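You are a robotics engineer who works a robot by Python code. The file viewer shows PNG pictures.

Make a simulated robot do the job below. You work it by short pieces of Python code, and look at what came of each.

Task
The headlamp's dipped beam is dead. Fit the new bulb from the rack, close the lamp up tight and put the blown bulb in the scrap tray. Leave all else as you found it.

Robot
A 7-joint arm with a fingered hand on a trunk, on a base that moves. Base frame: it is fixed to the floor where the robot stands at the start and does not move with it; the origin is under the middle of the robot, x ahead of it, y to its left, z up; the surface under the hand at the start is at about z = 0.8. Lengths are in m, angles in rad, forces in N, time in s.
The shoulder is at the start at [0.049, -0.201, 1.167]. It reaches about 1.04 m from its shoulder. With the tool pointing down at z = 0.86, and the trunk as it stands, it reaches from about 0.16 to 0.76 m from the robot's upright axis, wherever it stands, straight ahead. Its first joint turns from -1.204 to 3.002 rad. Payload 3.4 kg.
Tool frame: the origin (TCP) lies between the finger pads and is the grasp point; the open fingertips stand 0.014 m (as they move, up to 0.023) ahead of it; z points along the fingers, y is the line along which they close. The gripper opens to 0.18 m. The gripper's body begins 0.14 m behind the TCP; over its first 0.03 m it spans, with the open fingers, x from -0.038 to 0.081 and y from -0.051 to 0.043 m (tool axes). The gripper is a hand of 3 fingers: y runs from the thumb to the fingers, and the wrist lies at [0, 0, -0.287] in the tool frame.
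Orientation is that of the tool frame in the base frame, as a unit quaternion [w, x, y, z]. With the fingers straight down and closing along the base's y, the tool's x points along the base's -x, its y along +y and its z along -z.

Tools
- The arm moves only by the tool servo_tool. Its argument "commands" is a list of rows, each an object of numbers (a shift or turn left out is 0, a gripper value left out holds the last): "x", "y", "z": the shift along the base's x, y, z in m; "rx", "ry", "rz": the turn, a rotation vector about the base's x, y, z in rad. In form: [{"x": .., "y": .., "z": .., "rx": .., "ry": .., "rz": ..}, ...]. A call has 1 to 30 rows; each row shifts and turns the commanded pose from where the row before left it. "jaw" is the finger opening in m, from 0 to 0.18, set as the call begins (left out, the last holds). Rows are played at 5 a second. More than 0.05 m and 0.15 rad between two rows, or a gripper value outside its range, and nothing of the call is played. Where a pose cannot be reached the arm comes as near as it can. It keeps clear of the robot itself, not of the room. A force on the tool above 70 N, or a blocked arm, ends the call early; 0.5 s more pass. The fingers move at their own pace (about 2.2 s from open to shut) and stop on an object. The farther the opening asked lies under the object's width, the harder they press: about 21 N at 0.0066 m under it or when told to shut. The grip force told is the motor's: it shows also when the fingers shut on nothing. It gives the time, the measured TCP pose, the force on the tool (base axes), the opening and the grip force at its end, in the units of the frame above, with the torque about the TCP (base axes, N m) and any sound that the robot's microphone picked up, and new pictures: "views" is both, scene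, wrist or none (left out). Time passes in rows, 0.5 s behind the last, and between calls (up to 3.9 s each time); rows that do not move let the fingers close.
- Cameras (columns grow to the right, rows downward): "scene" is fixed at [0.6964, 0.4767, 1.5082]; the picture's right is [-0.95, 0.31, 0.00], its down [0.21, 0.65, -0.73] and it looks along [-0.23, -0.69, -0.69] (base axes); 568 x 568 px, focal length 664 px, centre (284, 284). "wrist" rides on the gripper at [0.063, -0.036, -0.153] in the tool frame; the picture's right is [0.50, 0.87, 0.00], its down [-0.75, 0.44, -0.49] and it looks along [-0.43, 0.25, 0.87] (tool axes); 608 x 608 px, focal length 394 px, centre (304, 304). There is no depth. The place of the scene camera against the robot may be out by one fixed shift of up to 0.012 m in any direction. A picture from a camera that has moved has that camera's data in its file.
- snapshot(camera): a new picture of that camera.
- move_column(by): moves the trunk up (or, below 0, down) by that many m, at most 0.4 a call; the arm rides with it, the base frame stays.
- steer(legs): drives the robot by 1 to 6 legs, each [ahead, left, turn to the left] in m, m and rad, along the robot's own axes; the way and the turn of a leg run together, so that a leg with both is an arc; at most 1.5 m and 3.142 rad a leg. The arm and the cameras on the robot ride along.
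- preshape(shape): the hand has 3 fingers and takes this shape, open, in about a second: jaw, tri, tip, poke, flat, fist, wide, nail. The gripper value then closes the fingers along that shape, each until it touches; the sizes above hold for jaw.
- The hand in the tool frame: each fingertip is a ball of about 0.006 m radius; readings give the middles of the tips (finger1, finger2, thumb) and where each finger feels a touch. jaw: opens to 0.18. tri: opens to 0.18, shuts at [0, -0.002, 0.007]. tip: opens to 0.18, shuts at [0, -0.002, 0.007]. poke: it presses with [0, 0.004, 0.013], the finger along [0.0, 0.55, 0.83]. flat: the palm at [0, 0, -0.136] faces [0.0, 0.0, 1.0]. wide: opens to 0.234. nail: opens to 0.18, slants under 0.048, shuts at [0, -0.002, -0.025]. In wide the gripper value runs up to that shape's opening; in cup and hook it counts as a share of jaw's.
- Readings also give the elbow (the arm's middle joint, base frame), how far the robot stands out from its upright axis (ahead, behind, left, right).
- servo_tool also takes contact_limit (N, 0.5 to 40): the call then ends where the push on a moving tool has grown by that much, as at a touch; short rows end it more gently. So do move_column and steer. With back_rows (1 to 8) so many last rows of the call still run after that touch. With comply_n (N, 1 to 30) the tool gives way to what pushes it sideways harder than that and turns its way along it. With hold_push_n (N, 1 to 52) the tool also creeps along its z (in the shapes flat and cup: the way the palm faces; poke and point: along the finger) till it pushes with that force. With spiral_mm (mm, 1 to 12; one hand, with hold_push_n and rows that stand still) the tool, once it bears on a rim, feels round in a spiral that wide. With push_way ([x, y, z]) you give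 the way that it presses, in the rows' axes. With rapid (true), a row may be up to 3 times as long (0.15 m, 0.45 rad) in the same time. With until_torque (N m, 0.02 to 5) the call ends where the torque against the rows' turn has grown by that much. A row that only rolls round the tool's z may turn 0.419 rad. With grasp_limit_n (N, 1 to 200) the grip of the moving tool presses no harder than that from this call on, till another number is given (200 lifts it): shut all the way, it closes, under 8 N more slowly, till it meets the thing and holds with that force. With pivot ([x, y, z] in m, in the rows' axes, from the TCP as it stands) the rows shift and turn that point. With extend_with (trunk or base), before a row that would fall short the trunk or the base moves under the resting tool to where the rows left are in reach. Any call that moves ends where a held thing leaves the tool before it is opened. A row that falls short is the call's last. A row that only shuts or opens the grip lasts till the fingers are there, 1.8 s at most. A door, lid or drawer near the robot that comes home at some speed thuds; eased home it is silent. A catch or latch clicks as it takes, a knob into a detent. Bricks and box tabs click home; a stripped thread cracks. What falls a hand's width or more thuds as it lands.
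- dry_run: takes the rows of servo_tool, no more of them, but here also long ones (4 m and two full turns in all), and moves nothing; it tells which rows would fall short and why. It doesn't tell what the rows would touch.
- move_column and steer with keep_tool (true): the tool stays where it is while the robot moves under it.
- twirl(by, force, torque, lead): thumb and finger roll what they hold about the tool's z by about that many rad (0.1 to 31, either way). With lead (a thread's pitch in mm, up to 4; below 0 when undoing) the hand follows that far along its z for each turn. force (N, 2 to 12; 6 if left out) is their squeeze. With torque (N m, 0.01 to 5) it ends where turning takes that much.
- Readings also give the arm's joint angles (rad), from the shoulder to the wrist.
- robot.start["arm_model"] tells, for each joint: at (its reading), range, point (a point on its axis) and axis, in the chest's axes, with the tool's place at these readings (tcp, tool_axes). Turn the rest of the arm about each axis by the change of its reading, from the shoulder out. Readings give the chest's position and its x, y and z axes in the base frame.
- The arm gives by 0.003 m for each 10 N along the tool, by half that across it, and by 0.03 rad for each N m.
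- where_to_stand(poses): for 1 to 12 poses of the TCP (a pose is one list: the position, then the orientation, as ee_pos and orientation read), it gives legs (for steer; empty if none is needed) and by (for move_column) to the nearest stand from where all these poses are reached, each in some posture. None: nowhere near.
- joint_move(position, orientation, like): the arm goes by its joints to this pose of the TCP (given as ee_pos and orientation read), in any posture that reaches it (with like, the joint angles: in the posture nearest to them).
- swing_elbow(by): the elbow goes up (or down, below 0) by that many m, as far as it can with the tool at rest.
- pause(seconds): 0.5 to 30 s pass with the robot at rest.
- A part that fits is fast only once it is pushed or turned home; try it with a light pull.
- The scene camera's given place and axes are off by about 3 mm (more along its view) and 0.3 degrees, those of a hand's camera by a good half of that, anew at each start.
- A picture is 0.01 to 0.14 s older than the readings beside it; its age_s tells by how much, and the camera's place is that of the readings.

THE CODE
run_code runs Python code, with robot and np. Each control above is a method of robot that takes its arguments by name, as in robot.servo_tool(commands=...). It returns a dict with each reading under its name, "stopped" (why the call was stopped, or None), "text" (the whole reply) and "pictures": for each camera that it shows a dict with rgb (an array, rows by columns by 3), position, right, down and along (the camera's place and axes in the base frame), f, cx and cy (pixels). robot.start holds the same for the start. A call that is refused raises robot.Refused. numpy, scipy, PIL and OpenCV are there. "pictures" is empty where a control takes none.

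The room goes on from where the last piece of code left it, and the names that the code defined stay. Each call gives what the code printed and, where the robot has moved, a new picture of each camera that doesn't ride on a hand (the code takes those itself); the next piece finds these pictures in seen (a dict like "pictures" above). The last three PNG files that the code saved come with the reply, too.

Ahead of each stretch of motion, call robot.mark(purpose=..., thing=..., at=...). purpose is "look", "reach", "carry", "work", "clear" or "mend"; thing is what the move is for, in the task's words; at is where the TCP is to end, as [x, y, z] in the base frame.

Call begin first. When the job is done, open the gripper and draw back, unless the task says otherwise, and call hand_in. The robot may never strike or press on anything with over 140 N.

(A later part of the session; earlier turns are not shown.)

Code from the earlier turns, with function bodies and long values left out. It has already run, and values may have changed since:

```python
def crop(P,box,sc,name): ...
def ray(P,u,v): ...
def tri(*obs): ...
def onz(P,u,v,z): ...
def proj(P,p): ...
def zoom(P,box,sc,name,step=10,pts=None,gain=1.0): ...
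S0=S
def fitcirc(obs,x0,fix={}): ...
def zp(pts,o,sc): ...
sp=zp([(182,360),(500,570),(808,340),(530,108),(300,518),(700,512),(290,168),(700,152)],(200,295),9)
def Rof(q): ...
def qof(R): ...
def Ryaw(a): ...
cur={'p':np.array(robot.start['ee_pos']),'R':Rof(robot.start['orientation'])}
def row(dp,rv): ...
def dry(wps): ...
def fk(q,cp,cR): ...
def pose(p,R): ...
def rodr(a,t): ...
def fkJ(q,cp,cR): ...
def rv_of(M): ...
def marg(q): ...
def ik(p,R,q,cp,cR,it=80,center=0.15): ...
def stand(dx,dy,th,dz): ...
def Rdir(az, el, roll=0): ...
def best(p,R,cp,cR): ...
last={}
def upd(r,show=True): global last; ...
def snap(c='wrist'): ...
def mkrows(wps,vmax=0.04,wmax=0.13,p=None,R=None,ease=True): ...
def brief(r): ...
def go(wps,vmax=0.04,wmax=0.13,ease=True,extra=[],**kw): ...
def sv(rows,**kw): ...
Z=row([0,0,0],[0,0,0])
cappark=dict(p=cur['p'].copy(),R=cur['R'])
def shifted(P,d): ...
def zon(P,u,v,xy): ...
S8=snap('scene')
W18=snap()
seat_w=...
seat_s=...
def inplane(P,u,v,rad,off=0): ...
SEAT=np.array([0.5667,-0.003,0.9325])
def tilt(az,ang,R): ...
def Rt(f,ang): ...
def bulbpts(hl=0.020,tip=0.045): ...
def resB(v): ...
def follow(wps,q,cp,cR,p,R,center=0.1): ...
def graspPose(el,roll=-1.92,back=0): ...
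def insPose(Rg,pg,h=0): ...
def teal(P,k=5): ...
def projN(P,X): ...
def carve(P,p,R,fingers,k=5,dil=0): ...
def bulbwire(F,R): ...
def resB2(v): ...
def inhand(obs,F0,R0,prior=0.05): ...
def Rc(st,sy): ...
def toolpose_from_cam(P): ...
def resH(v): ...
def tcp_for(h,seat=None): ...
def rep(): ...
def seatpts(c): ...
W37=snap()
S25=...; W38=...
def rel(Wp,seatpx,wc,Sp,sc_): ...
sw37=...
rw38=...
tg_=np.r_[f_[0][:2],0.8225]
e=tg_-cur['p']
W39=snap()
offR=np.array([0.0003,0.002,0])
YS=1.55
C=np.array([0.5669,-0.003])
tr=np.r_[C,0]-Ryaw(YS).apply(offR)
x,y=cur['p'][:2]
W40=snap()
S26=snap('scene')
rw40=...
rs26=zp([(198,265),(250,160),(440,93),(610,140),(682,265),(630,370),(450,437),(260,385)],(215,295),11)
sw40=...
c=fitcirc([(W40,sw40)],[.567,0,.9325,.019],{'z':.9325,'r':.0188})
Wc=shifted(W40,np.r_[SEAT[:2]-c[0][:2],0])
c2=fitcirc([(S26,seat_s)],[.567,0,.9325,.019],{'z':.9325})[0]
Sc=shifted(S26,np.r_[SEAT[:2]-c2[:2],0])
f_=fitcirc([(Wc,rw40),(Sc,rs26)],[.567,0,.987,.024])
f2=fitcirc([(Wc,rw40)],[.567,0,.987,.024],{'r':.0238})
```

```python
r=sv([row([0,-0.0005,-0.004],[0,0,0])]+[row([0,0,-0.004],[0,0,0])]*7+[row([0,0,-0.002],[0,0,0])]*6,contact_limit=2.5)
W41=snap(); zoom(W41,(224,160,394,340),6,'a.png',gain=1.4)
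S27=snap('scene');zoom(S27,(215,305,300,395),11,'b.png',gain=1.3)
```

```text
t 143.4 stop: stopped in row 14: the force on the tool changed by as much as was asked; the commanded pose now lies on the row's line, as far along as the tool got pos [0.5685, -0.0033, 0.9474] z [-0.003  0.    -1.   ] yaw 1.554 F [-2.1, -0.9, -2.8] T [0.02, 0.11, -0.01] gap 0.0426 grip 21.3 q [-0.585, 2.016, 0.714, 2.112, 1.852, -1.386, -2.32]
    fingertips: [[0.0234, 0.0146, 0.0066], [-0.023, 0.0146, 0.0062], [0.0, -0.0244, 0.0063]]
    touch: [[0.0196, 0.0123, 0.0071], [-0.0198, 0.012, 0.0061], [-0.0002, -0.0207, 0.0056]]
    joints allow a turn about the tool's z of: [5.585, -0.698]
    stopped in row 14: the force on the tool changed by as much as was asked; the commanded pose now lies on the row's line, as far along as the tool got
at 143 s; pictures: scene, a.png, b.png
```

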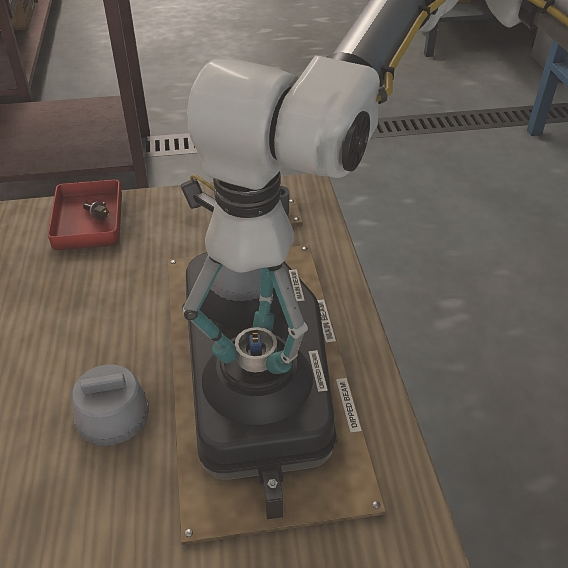

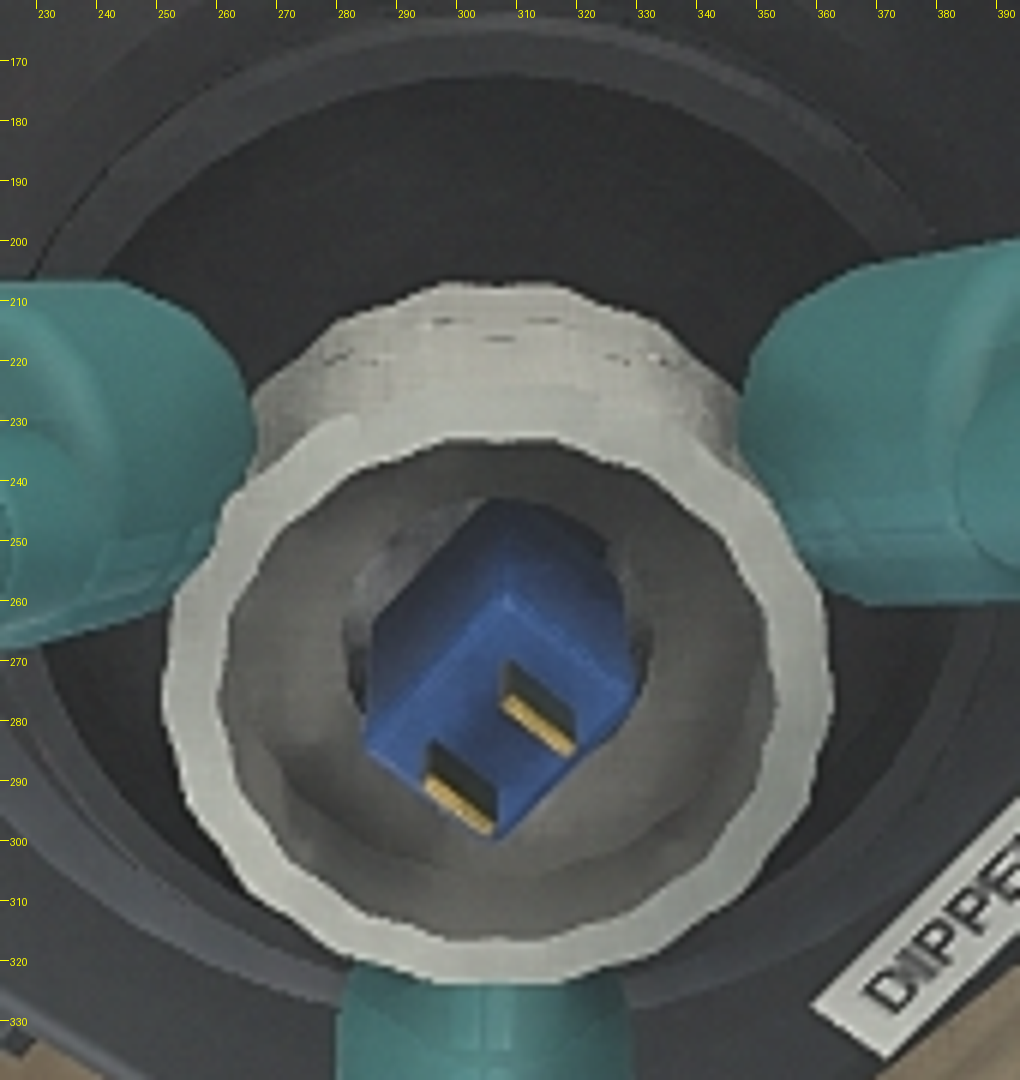

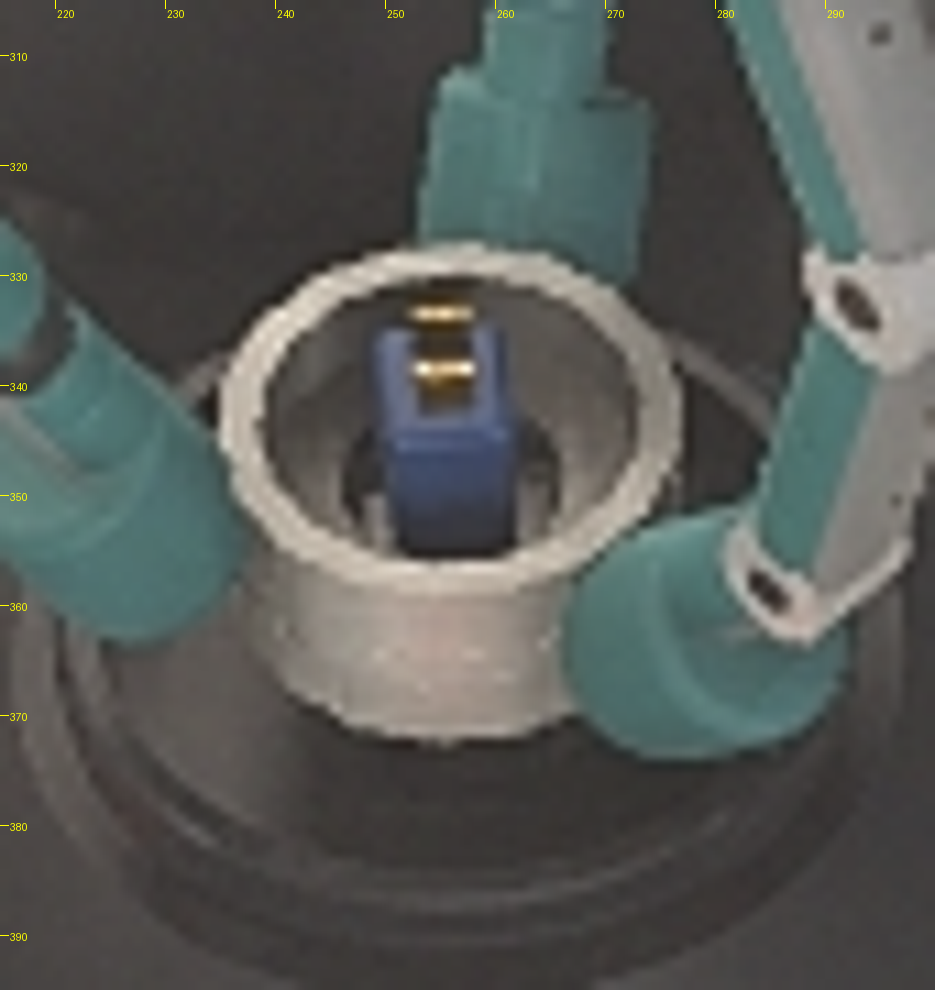

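```python
robot.mark(purpose='work',thing='retaining ring',at=[*C,0.944])
def piv(off): return [float(a) for a in cur['R'].apply(off)]
sturn=0
for k in range(3):
    y0=cur['R']
    r=sv([row([-0.00008 if k==0 else 0,0,0],[0,0,-0.22])]*8,hold_push_n=3,until_torque=0.3,pivot=piv(offR))
    sturn+=-(cur['R']*y0.inv()).as_rotvec()[2];print('screwed',sturn)
    if r['stopped']: break
W42=snap(); zoom(W42,(224,160,394,340),5,'a.png',gain=1.4)
S28=snap('scene');zoom(S28,(215,305,300,395),11,'b.png',gain=1.3)
```

```text
t 145.7 stop: None pos [0.5677, -0.0052, 0.9451] z [-0.004  0.002 -1.   ] yaw -0.212 F [0.4, 1.2, 3.1] T [0.05, -0.03, -0.04] gap 0.0431 grip 20.9 q [-0.464, 2.094, 0.538, 2.108, 1.913, -1.283, -0.59]
    fingertips: [[0.0238, 0.0136, 0.0063], [-0.022, 0.0136, 0.0059], [0.0, -0.0244, 0.0063]]
    touch: [[0.0202, 0.0117, 0.0057], [-0.0204, 0.0121, 0.0057], [-0.0003, -0.0212, 0.006]]
    joints allow a turn about the tool's z of: [3.84, -2.443]
screwed 1.7662912564994389
t 147.8 stop: None pos [0.5663, -0.0033, 0.9453] z [ 0.004  0.008 -1.   ] yaw -1.972 F [1.8, -0.2, 1.7] T [-0.01, -0.03, -0.01] gap 0.043 grip 20.6 q [-0.351, 2.243, 0.34, 2.112, 2.021, -1.114, 1.107]
    fingertips: [[0.0234, 0.0131, 0.0058], [-0.0221, 0.0126, 0.0063], [0.0, -0.0244, 0.0063]]
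    touch: [[0.0208, 0.0128, 0.0059], [-0.0198, 0.0119, 0.0061], [-0.0008, -0.0221, 0.0054]]
    joints allow a turn about the tool's z of: [2.094, -4.189]
screwed 3.5260492607162677
t 150.1 stop: None pos [0.5678, -0.0021, 0.9442] z [ 0.005  0.003 -1.   ] yaw 2.551 F [-0.3, -0.9, 3.6] T [-0.01, 0.07, 0.03] gap 0.0429 grip 21.1 q [-0.305, 2.534, 0.133, 2.084, 2.285, -0.862, 2.684]
    fingertips: [[0.0226, 0.0144, 0.006], [-0.0231, 0.0128, 0.0063], [0.0, -0.0244, 0.0063]]
    touch: [[0.0202, 0.0116, 0.0064], [-0.0203, 0.0113, 0.0054], [0.0002, -0.0217, 0.006]]
    joints allow a turn about the tool's z of: [0.349, -5.934]
screwed 5.285745657826088
at 150 s; pictures: scene, a.png, b.png
```

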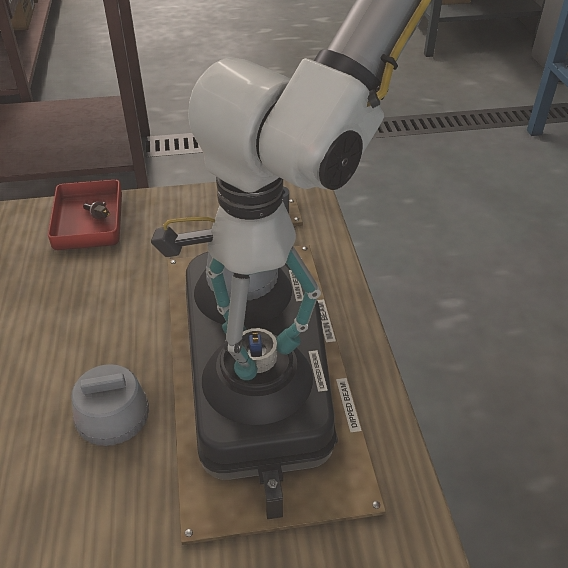

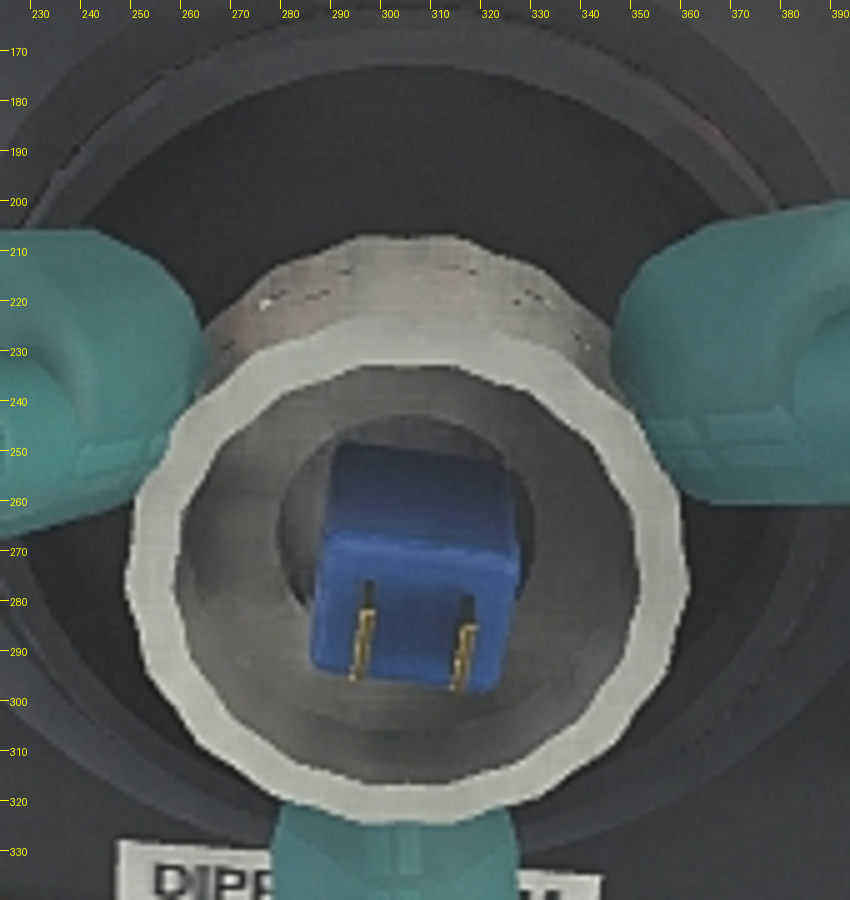

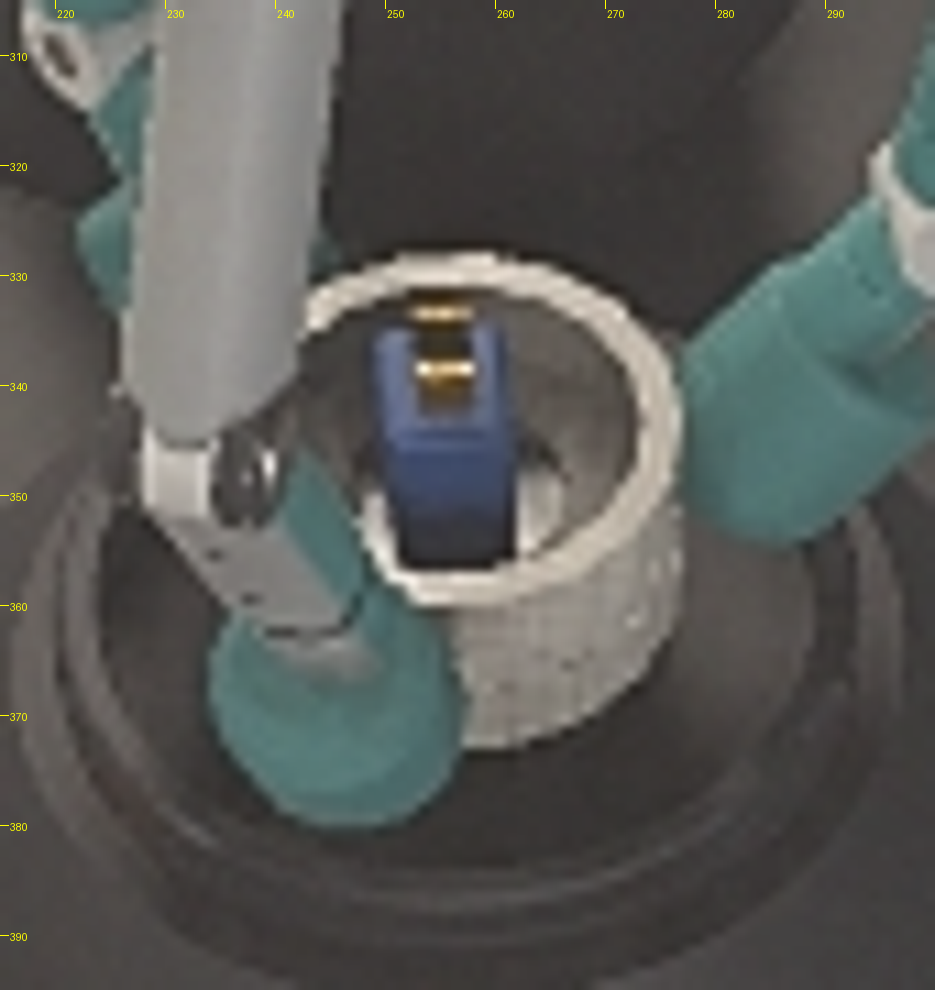

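```python
e=np.r_[C,0.9435]-cur['p'];print(e)
r=sv([Z]+[row(np.r_[e[:2]*0.5,0.0003]/13,[0,0,0.4])]*13,jaw=0.064)
e=np.r_[C,0.9435]-cur['p'];print(e)
r=sv([row(e*0.5,[0,0,0]),Z,Z],jaw=0.03)
ft=np.array(last['fingertips']);
def ctr(pts):
    pts=np.array(pts)[:,:2];A=2*(pts[1:]-pts[0]);b=(pts[1:]**2).sum(1)-(pts[0]**2).sum();return np.r_[np.linalg.solve(A,b),0]
offR=(ctr(last['fingertips'])+ctr(last['touch']))/2;print(offR)
for k in range(4):
    y0=cur['R']
    r=sv([row([0,0,0],[0,0,-0.16 if k==0 else -0.11])]*(14 if k==0 else 9),hold_push_n=2,until_torque=0.25,pivot=piv(offR))
    sturn+=-(cur['R']*y0.inv()).as_rotvec()[2];print('screwed',sturn)
    if r['stopped']: break
W43=snap(); zoom(W43,(224,160,394,340),5,'a.png',gain=1.4)
S29=snap('scene');zoom(S29,(215,305,300,395),11,'b.png',gain=1.3)
```

```text
[-0.0009 -0.0009 -0.0007]
t 154.3 stop: None pos [0.5677, -0.0031, 0.9441] z [ 0.003 -0.    -1.   ] yaw 1.473 F [-0.3, 0.1, 0.4] T [0.01, 0.0, 0.02] gap 0.0634 grip 0.0 q [-0.595, 2.012, 0.716, 2.119, 1.841, -1.381, -2.232]
    fingertips: [[0.0317, 0.019, 0.0072], [-0.0323, 0.0202, 0.0084], [-0.0001, -0.0379, 0.0086]]
    joints allow a turn about the tool's z of: [5.585, -0.698]
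[-0.0008  0.0001 -0.0006]
t 155.8 stop: None pos [0.5686, -0.0026, 0.942] z [ 0.001 -0.001 -1.   ] yaw 1.470 F [3.0, -1.8, 0.2] T [0.0, 0.03, -0.05] gap 0.0418 grip 20.8 q [-0.593, 2.011, 0.712, 2.122, 1.838, -1.379, -2.229]
    mean force: [2.14, -0.73, -0.22]
    fingertips: [[0.0235, 0.0139, 0.0072], [-0.0224, 0.0138, 0.0072], [0.0002, -0.0254, 0.0057]]
    touch: [[0.0197, 0.0121, 0.0073], [-0.0186, 0.011, 0.0073], [0.0, -0.0226, 0.0057]]
    joints allow a turn about the tool's z of: [5.585, -0.698]
[0.0007 0.0004 0.    ]
t 159.1 stop: None pos [0.5679, -0.0046, 0.9415] z [-0.007  0.005 -1.   ] yaw -0.775 F [-0.6, -2.0, 2.4] T [-0.01, -0.05, 0.01] gap 0.0423 grip 20.9 q [-0.449, 2.131, 0.492, 2.107, 1.932, -1.239, -0.04]
    fingertips: [[0.0234, 0.0125, 0.0069], [-0.0216, 0.0131, 0.0061], [-0.0001, -0.0261, 0.0053]]
    touch: [[0.0216, 0.0111, 0.007], [-0.019, 0.0111, 0.0057], [-0.0004, -0.0234, 0.0062]]
    joints allow a turn about the tool's z of: [3.316, -2.967]
screwed 7.531248972590251
t 161.4 stop: None pos [0.567, -0.0049, 0.9415] z [-0.004  0.007 -1.   ] yaw -1.759 F [0.3, -0.8, 1.0] T [-0.04, 0.01, 0.05] gap 0.0429 grip 21.0 q [-0.384, 2.215, 0.379, 2.107, 1.995, -1.143, 0.908]
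    fingertips: [[0.0228, 0.0127, 0.0058], [-0.023, 0.013, 0.0064], [-0.0005, -0.0251, 0.0063]]
    touch: [[0.02, 0.012, 0.0057], [-0.0201, 0.0112, 0.006], [-0.0001, -0.0222, 0.0063]]
    joints allow a turn about the tool's z of: [2.269, -4.014]
screwed 8.515399313947963
t 163.8 stop: None pos [0.5668, -0.0029, 0.9412] z [-0.002  0.008 -1.   ] yaw -2.753 F [-0.2, -0.9, 2.3] T [-0.02, -0.04, 0.01] gap 0.0431 grip 20.8 q [-0.332, 2.342, 0.257, 2.105, 2.096, -1.012, 1.84]
    fingertips: [[0.0239, 0.0128, 0.0071], [-0.0218, 0.0132, 0.0061], [-0.0005, -0.0251, 0.0063]]
    touch: [[0.0205, 0.0119, 0.0072], [-0.0192, 0.0114, 0.0059], [-0.0001, -0.0215, 0.0056]]
    joints allow a turn about the tool's z of: [1.222, -4.887]
screwed 9.50916155729811
t 166.3 stop: stopped in row 9: the torque grew by the amount asked; the commanded pose is now the measured one pos [0.567, -0.0024, 0.941] z [ 0.003  0.005 -1.   ] yaw 2.667 F [-0.6, 1.8, 1.0] T [-0.03, 0.0, 0.32] gap 0.0431 grip 21.1 q [-0.312, 2.496, 0.152, 2.091, 2.239, -0.883, 2.599]
    fingertips: [[0.0236, 0.0119, 0.0061], [-0.021, 0.0134, 0.0058], [-0.0005, -0.0251, 0.0063]]
    touch: [[0.0211, 0.0109, 0.0062], [-0.0185, 0.0125, 0.0065], [-0.0003, -0.022, 0.0063]]
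    joints allow a turn about the tool's z of: [0.349, -5.76]
    stopped in row 9: the torque grew by the amount asked; the commanded pose is now the measured one
screwed 10.372107663479374
at 166 s; pictures: scene, a.png, b.png
```

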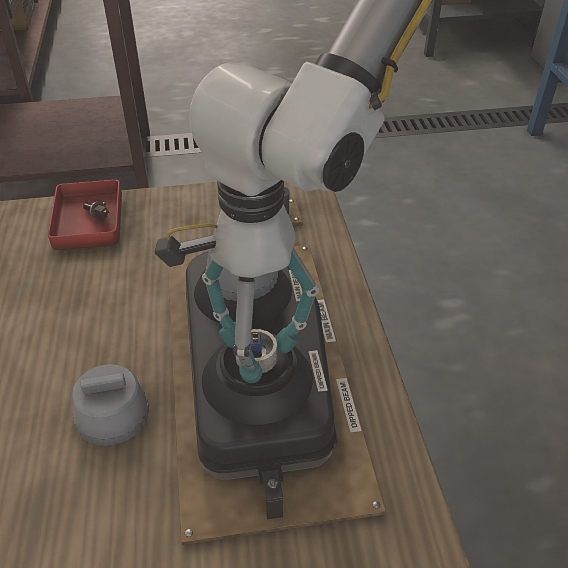

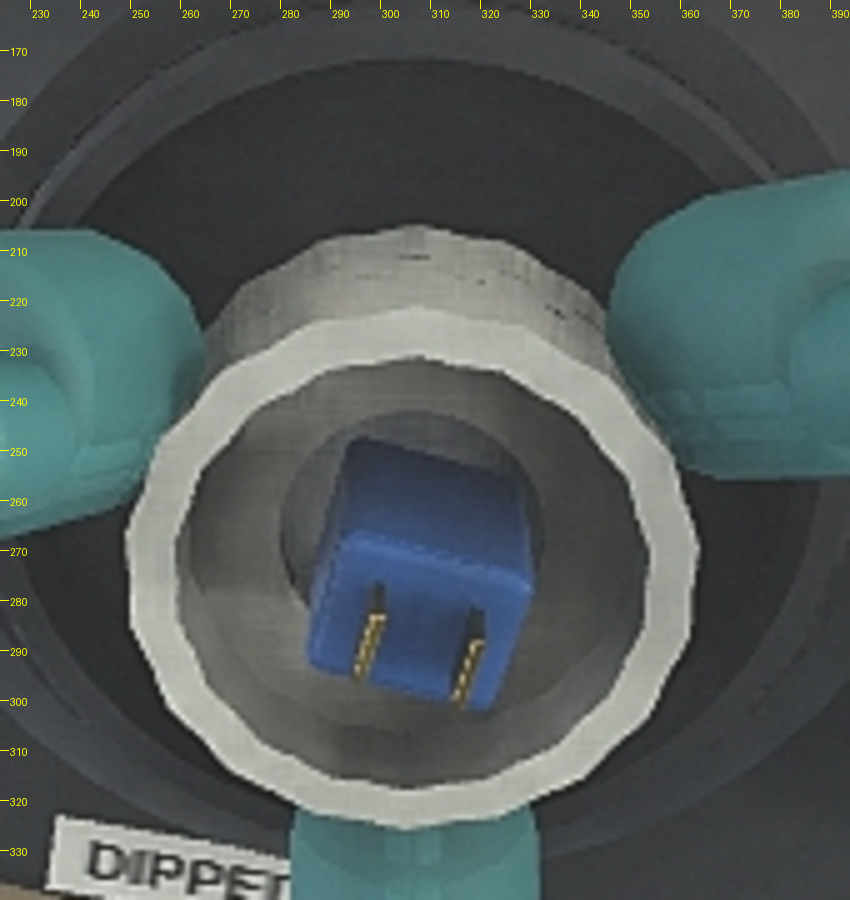

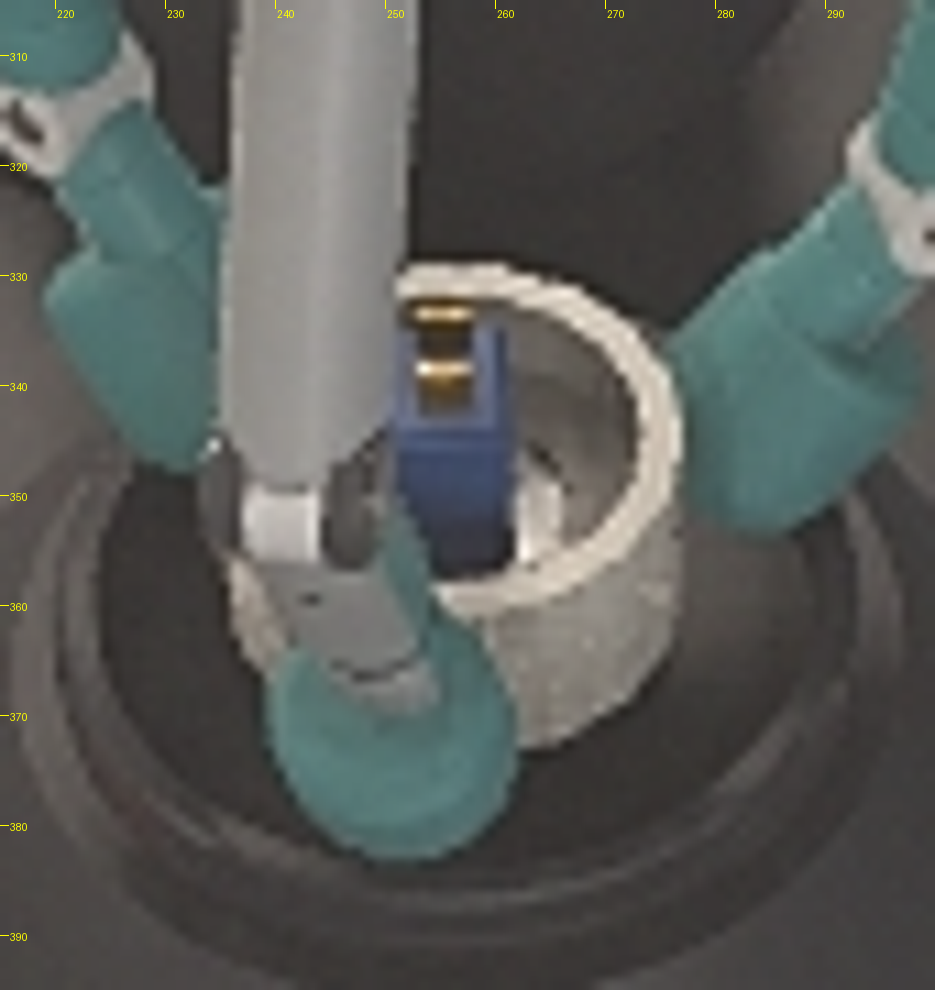

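```python
y0=cur['R']
r=sv([row([0,0,0],[0,0,-0.025])]*10,until_torque=0.2,pivot=piv(offR))
print(-(cur['R']*y0.inv()).as_rotvec()[2])
W44=snap(); zoom(W44,(224,160,394,340),5,'a.png',gain=1.4)
```

```text
t 168.8 stop: stopped in row 7: the torque grew by the amount asked; the commanded pose is now the measured one pos [0.5661, -0.0032, 0.9403] z [-0.001  0.004 -1.   ] yaw 2.542 F [1.0, -1.7, 1.2] T [-0.05, -0.04, 0.5] gap 0.0431 grip 20.3 q [-0.332, 2.377, 0.237, 2.101, 2.122, -0.986, 2.81]
    fingertips: [[0.0235, 0.0126, 0.0058], [-0.0205, 0.0139, 0.0061], [-0.0005, -0.0251, 0.0063]]
    touch: [[0.0215, 0.0121, 0.0055], [-0.0196, 0.012, 0.0061], [-0.0005, -0.0219, 0.0058]]
    joints allow a turn about the tool's z of: [0.349, -5.934]
    stopped in row 7: the torque grew by the amount asked; the commanded pose is now the measured one
0.124758751916286
at 169 s; pictures: scene, a.png
```

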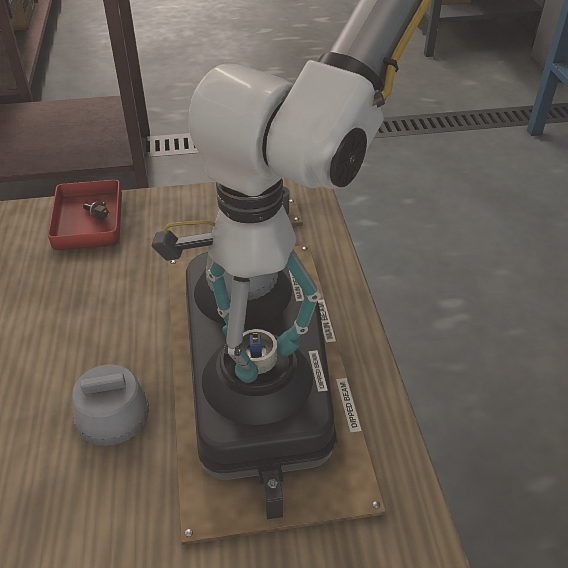

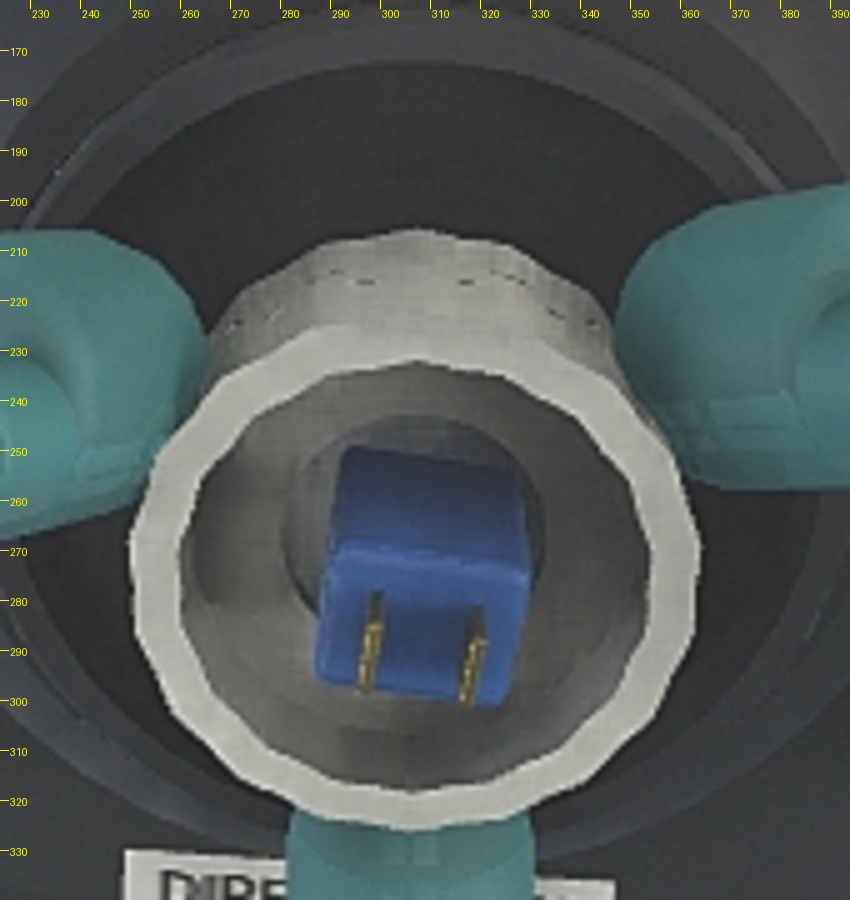

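```python
robot.mark(purpose='clear',thing='retaining ring',at=[*C,0.99])
y_=-3.741
r=sv([Z,Z]+mkrows([((*cur['p'][:2],0.99),Ryaw(y_+0.2))],vmax=0.025),jaw=0.075)
W45=snap(); zoom(W45,(224,150,394,320),5,'b.png',gain=1.4)
CPk=cappark['p'][:2]+cappark['R'].apply([0.0006,0.0005,0])[:2]
robot.mark(purpose='reach',thing='dipped beam cap',at=[*CPk,0.837])
wps=[((0.60,-0.012,1.015),Ryaw(-2.6)),((0.66,-0.035,1.02),Ryaw(-1.4)),((0.72,-0.06,0.985),Ryaw(-0.1)),((*CPk,0.935),Ryaw(0.65)),((*CPk,0.905),Ryaw(0.8))]
d=dry(wps+[((*CPk,0.836),Ryaw(0.8))]);print(d['text'])
if d['text'].startswith('every'):
    r=go(wps,vmax=0.04,wmax=0.28,rapid=True,jaw=0.112,extra=[Z])
    W46=snap();zoom(W46,(194,120,414,340),5,'a.png',gain=1.4,pts=[(CPk[0]+.038*np.cos(a),CPk[1]+.038*np.sin(a),.8565) for a in np.arange(0,6.28,.3)])
    S30=snap('scene');zoom(S30,(215,315,300,395),11,'c.png',gain=1.3)
```

```text
t 171.4 stop: None pos [0.567, -0.0016, 0.9897] z [-0.    -0.002 -1.   ] yaw 2.729 F [-0.9, 0.1, 0.6] T [-0.03, -0.01, -0.01] gap 0.0746 grip 0.1 q [-0.262, 2.353, 0.302, 2.068, 2.173, -1.124, 2.608]
    fingertips: [[0.0383, 0.0209, 0.0071], [-0.0379, 0.0227, 0.0081], [0.0, -0.0439, 0.0082]]
    joints allow a turn about the tool's z of: [0.524, -5.76]
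every row is in reach
fingertips at the last pose, as now bent (base frame): [[0.702, -0.083, 0.829], [0.754, -0.028, 0.828], [0.775, -0.101, 0.828]]
t 175.3 stop: None pos [0.7437, -0.0693, 0.9029] z [-0.006 -0.002 -1.   ] yaw 0.801 F [0.6, 0.5, -0.5] T [0.02, 0.01, -0.02] gap 0.1133 grip 0.1 q [-1.04, 2.328, 0.915, 1.342, 1.936, -1.333, -1.983]
    fingertips: [[0.0536, 0.0304, 0.008], [-0.0538, 0.0315, 0.0082], [0.0003, -0.0624, 0.0082]]
    joints allow a turn about the tool's z of: [5.061, -1.047]
at 175 s; pictures: scene, b.png, a.png, c.png
```

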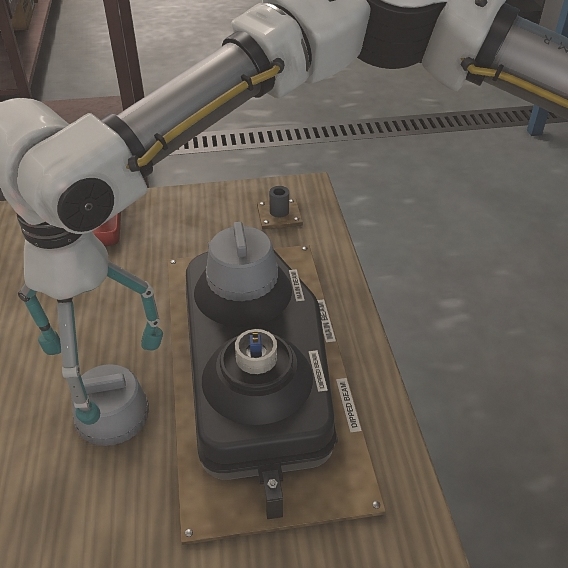

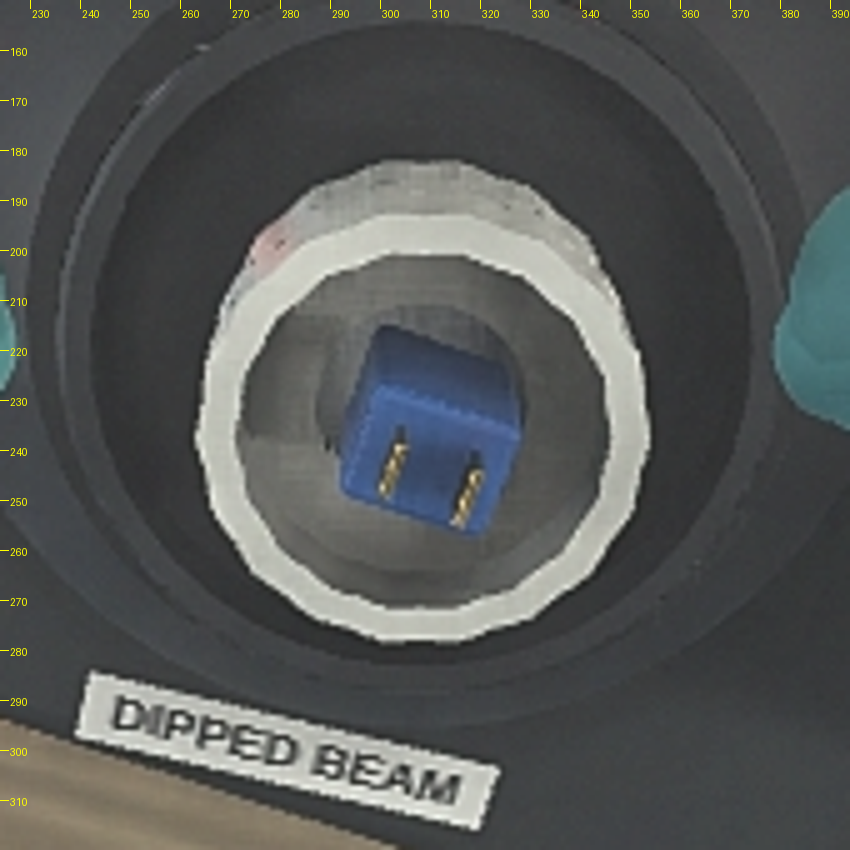

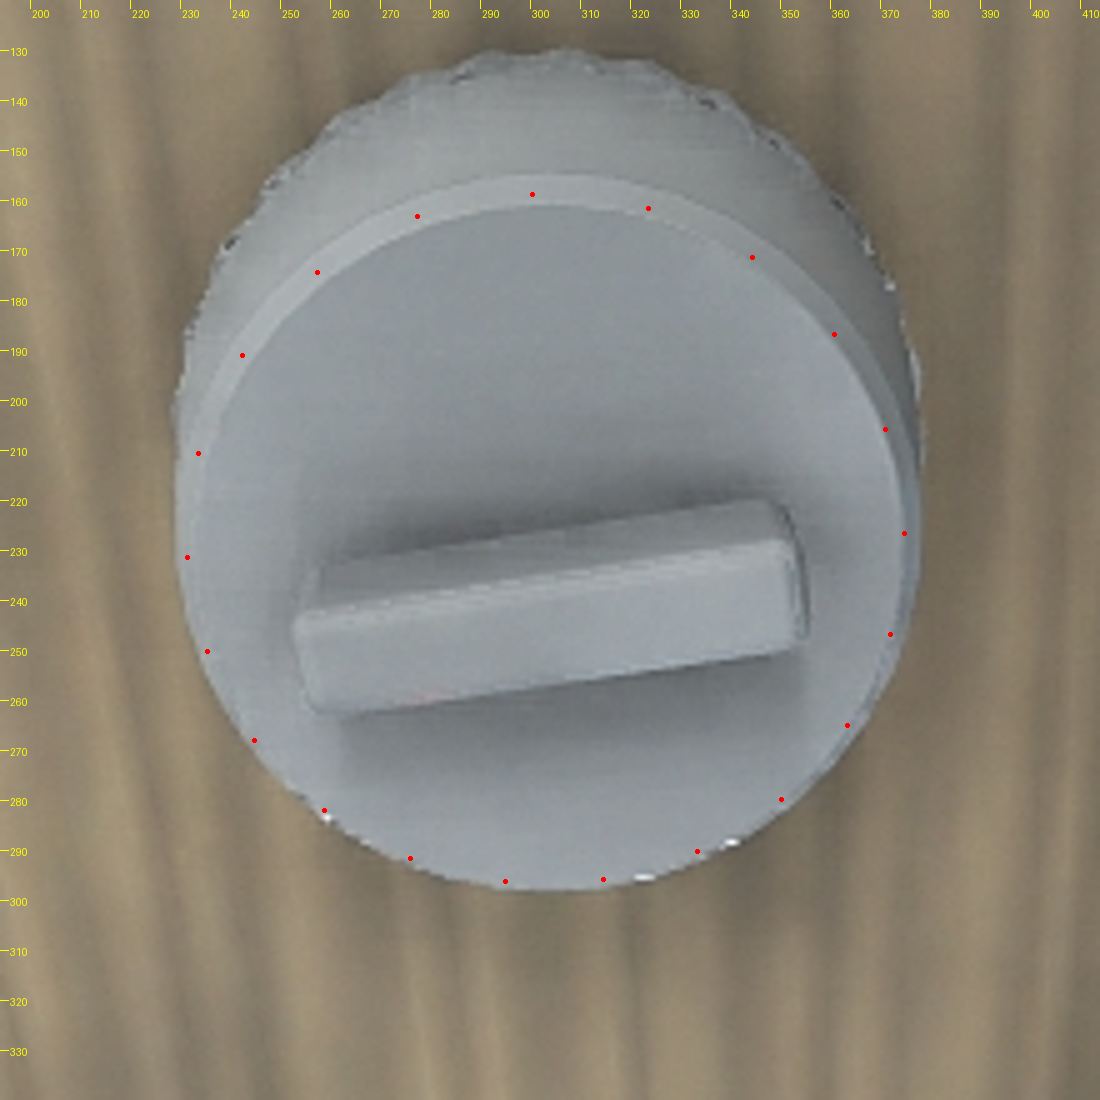

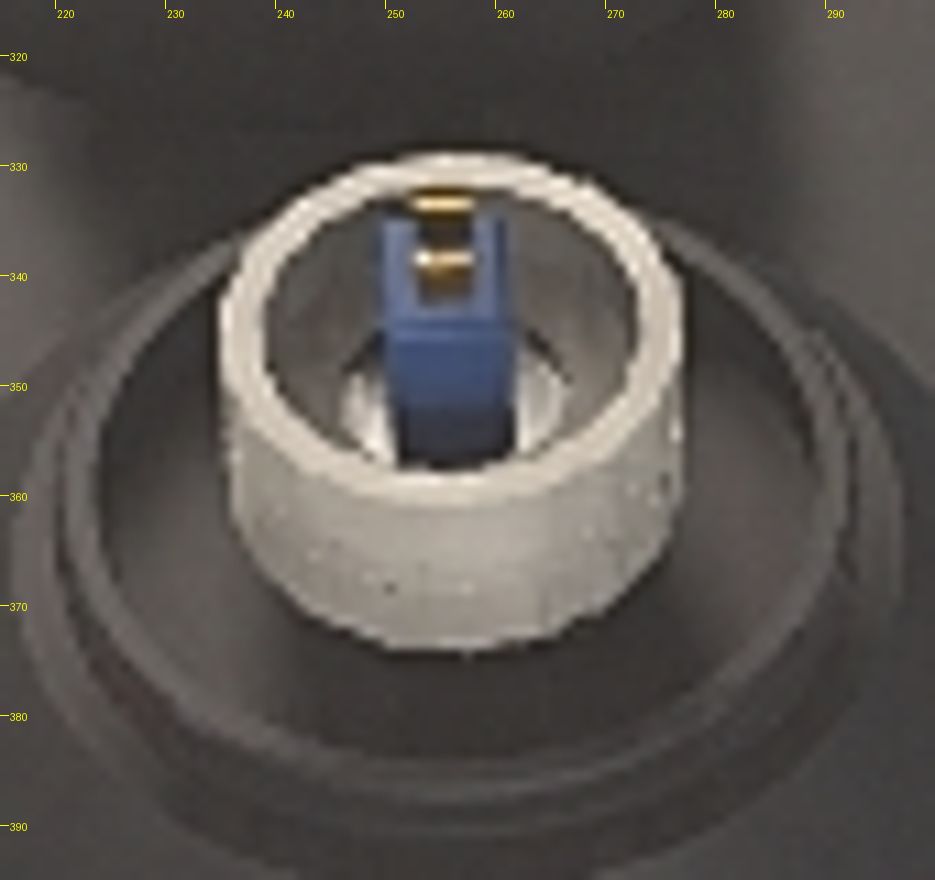

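```python
tg_=np.r_[CPk+[0.0004,0.001],0.8365]
r=go([(tg_,Ryaw(0.8))],vmax=0.022,jaw=0.106)
e=tg_-cur['p'];print(e)
r=sv([row(e*0.4,[0,0,0]),Z,Z],jaw=0.07)
offC=(ctr(last['fingertips'])+ctr(last['touch']))/2;print(offC)
capgrip2=dict(p=cur['p'].copy(),R=cur['R'])
YC=1.25
tc=np.r_[C,0]-Ryaw(YC).apply(offC)
robot.mark(purpose='carry',thing='dipped beam cap',at=[tc[0],tc[1],0.953])
x,y=cur['p'][:2]
r=go([((x,y,0.90),Ryaw(0.8)),((0.735,-0.064,0.97),Ryaw(0.9)),((0.68,-0.04,1.02),Ryaw(1.05)),((0.59,-0.008,1.025),Ryaw(1.2)),((tc[0],tc[1],1.01),Ryaw(YC)),((tc[0],tc[1],0.972),Ryaw(YC))],vmax=0.03)
W47=snap(); zoom(W47,(164,100,444,400),4,'a.png',gain=1.4)
S31=snap('scene');zoom(S31,(200,280,315,405),8,'b.png',gain=1.5)
print(cur['p']+cur['R'].apply(offC))
```

```text
t 176.9 stop: None pos [0.7435, -0.0696, 0.8383] z [ 0.003 -0.003 -1.   ] yaw 0.799 F [-0.2, -0.1, -0.4] T [0.0, 0.02, 0.01] gap 0.1071 grip 0.0 q [-1.119, 2.346, 0.84, 1.349, 1.932, -1.183, -1.974]
    fingertips: [[0.0509, 0.0296, 0.0082], [-0.0509, 0.0299, 0.0075], [-0.0007, -0.0586, 0.0084]]
    joints allow a turn about the tool's z of: [5.061, -1.047]
[ 0.0003  0.001  -0.0018]
t 178.2 stop: None pos [0.7433, -0.0698, 0.8385] z [ 0.003 -0.003 -1.   ] yaw 0.799 F [0.2, -0.5, 0.1] T [0.07, 0.03, 0.02] gap 0.0777 grip 20.6 q [-1.119, 2.346, 0.84, 1.349, 1.932, -1.183, -1.976]
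    mean force: [0.05, -0.78, 0.31]
    fingertips: [[0.04, 0.0227, 0.0073], [-0.0402, 0.0245, 0.0074], [0.0001, -0.0442, 0.0063]]
    touch: [[0.0365, 0.0217, 0.0076], [-0.0373, 0.0227, 0.0082], [0.0001, -0.0412, 0.0067]]
    joints allow a turn about the tool's z of: [5.061, -1.047]
[-0.0006  0.0014  0.    ]
t 181.6 stop: None pos [0.5664, -0.0025, 0.9717] z [-0.002  0.006 -1.   ] yaw 1.244 F [-0.1, -0.3, -0.2] T [0.01, 0.02, -0.02] gap 0.0777 grip 20.9 q [-0.609, 1.986, 0.817, 2.1, 1.878, -1.471, -2.011]
    fingertips: [[0.0383, 0.0244, 0.0072], [-0.0409, 0.0236, 0.0069], [0.0001, -0.0442, 0.0063]]
    touch: [[0.0352, 0.0225, 0.0068], [-0.0383, 0.0219, 0.008], [-0.0003, -0.041, 0.0064]]
    joints allow a turn about the tool's z of: [5.236, -0.873]
[ 0.5653 -0.0014  0.9717]
at 182 s; pictures: scene, a.png, b.png
```

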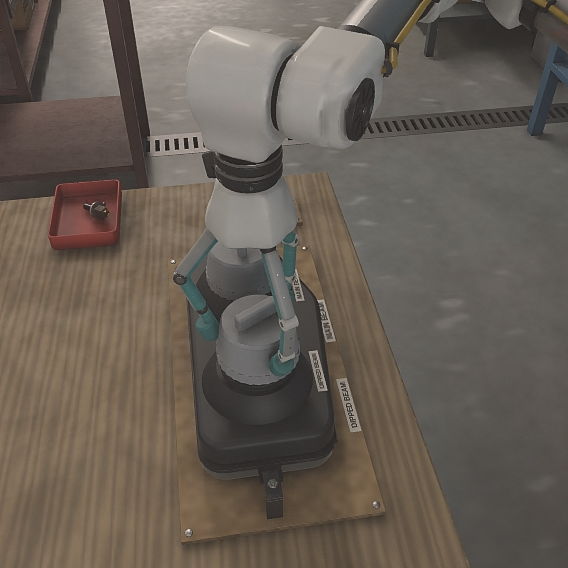

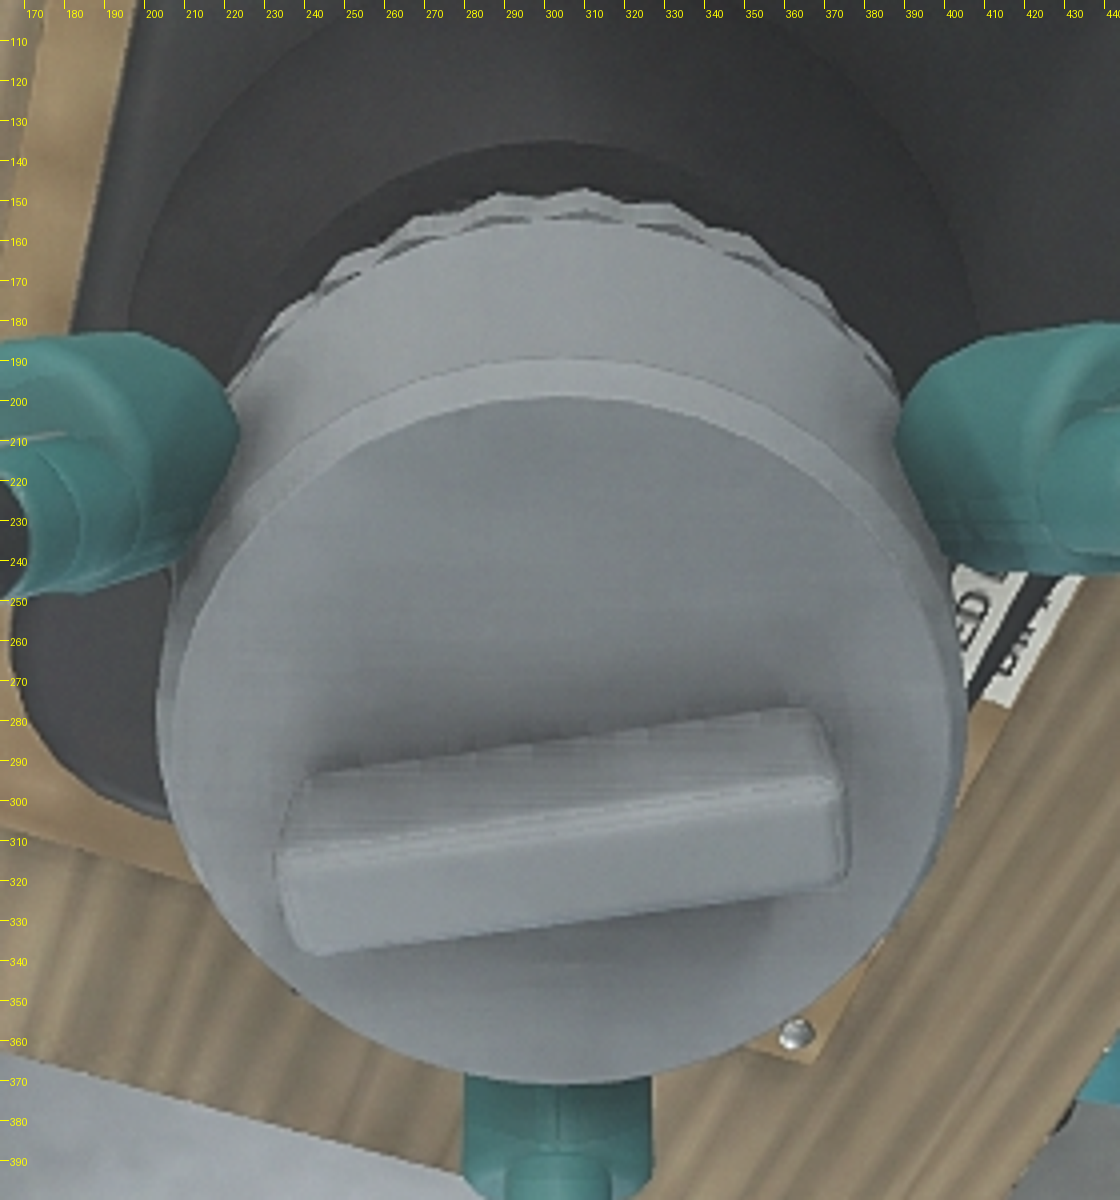

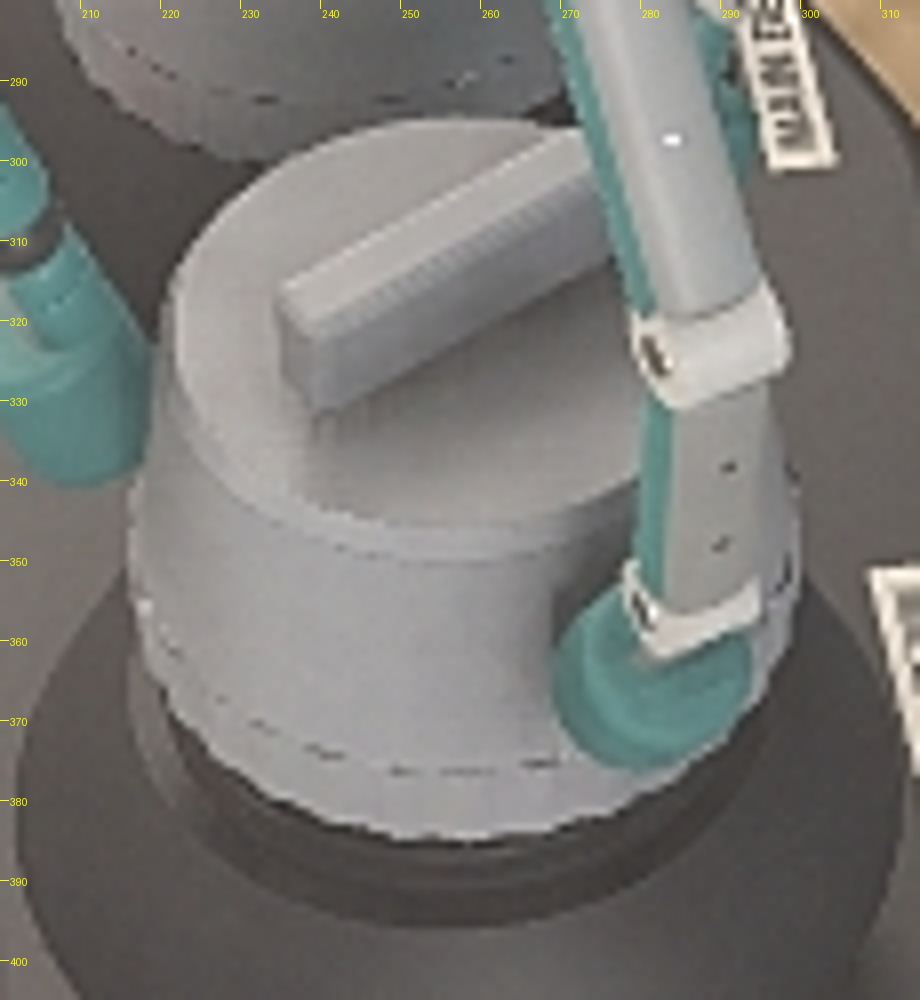

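```python
cw=zp([(173,740),(215,580),(370,440),(560,396),(750,440),(900,575),(950,740),(900,920),(760,1040),(560,1083),(360,1035),(220,910)],(164,100),4)
cs_=zp([(175,325),(215,220),(320,145),(450,118),(560,128),(215,425),(330,505),(460,527),(600,500)],(200,280),8)
nk=zp([(300,225),(400,168),(550,140),(680,162)],(164,100),4)
c0=fitcirc([(S0,sp)],[.57,0,.965,.035],{'z':.9685})[0];Sc=shifted(S31,np.r_[C-c0[:2],0])
zt=0.9685+(cur['p'][2]-0.8385)+(0.8025-0.9135)
print(zt,fitcirc([(Sc,cs_),(W47,cw)],[.567,0,.99,.038]),fitcirc([(W47,cw)],[.567,0,.99,.038],{'r':.0382}),fitcirc([(Sc,cs_)],[.567,0,.99,.038],{'z':zt}))
print('neck',fitcirc([(W47,nk)],[.567,0,.9135,.046],{'z':.9135,'r':.046}))
```

```text
0.9907000000000001 (array([ 0.5655, -0.0001,  0.9904,  0.0379]), np.float64(0.0010438345901568405)) (array([0.5658, 0.0002, 0.9897, 0.0382]), np.float64(0.0004792137302301533)) (array([0.5647, 0.0003, 0.9907, 0.038 ]), np.float64(0.0004224841008567959))
neck (array([ 0.5696, -0.0034,  0.9135,  0.046 ]), np.float64(0.0005652315746566411))
at 182 s; pictures: none, as the robot has not moved
```

```python
r=sv([row([0.0012,-0.0014,-0.002],[-0.002,0,0])]*2+[row([0,0,-0.0025],[0,0,0])]*8,contact_limit=3)
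S32=snap('scene');zoom(S32,(200,290,315,405),8,'b.png',gain=1.5)
cs_=None
```

```text
t 183.7 stop: stopped in row 8: the force on the tool changed by as much as was asked; the commanded pose now lies on the row's line, as far along as the tool got pos [0.5721, -0.0066, 0.9605] z [-0.002 -0.001 -1.   ] yaw 1.245 F [-0.3, -0.3, 0.2] T [0.03, 0.02, -0.01] gap 0.0777 grip 21.0 q [-0.628, 1.991, 0.799, 2.094, 1.85, -1.447, -2.014]
    fingertips: [[0.039, 0.0227, 0.0076], [-0.0407, 0.0241, 0.0068], [0.0001, -0.0442, 0.0063]]
    touch: [[0.0361, 0.0202, 0.007], [-0.0372, 0.0217, 0.0073], [-0.0004, -0.0406, 0.0069]]
    joints allow a turn about the tool's z of: [5.236, -0.873]
    stopped in row 8: the force on the tool changed by as much as was asked; the commanded pose now lies on the row's line, as far along as the tool got
at 184 s; pictures: scene, b.png
```

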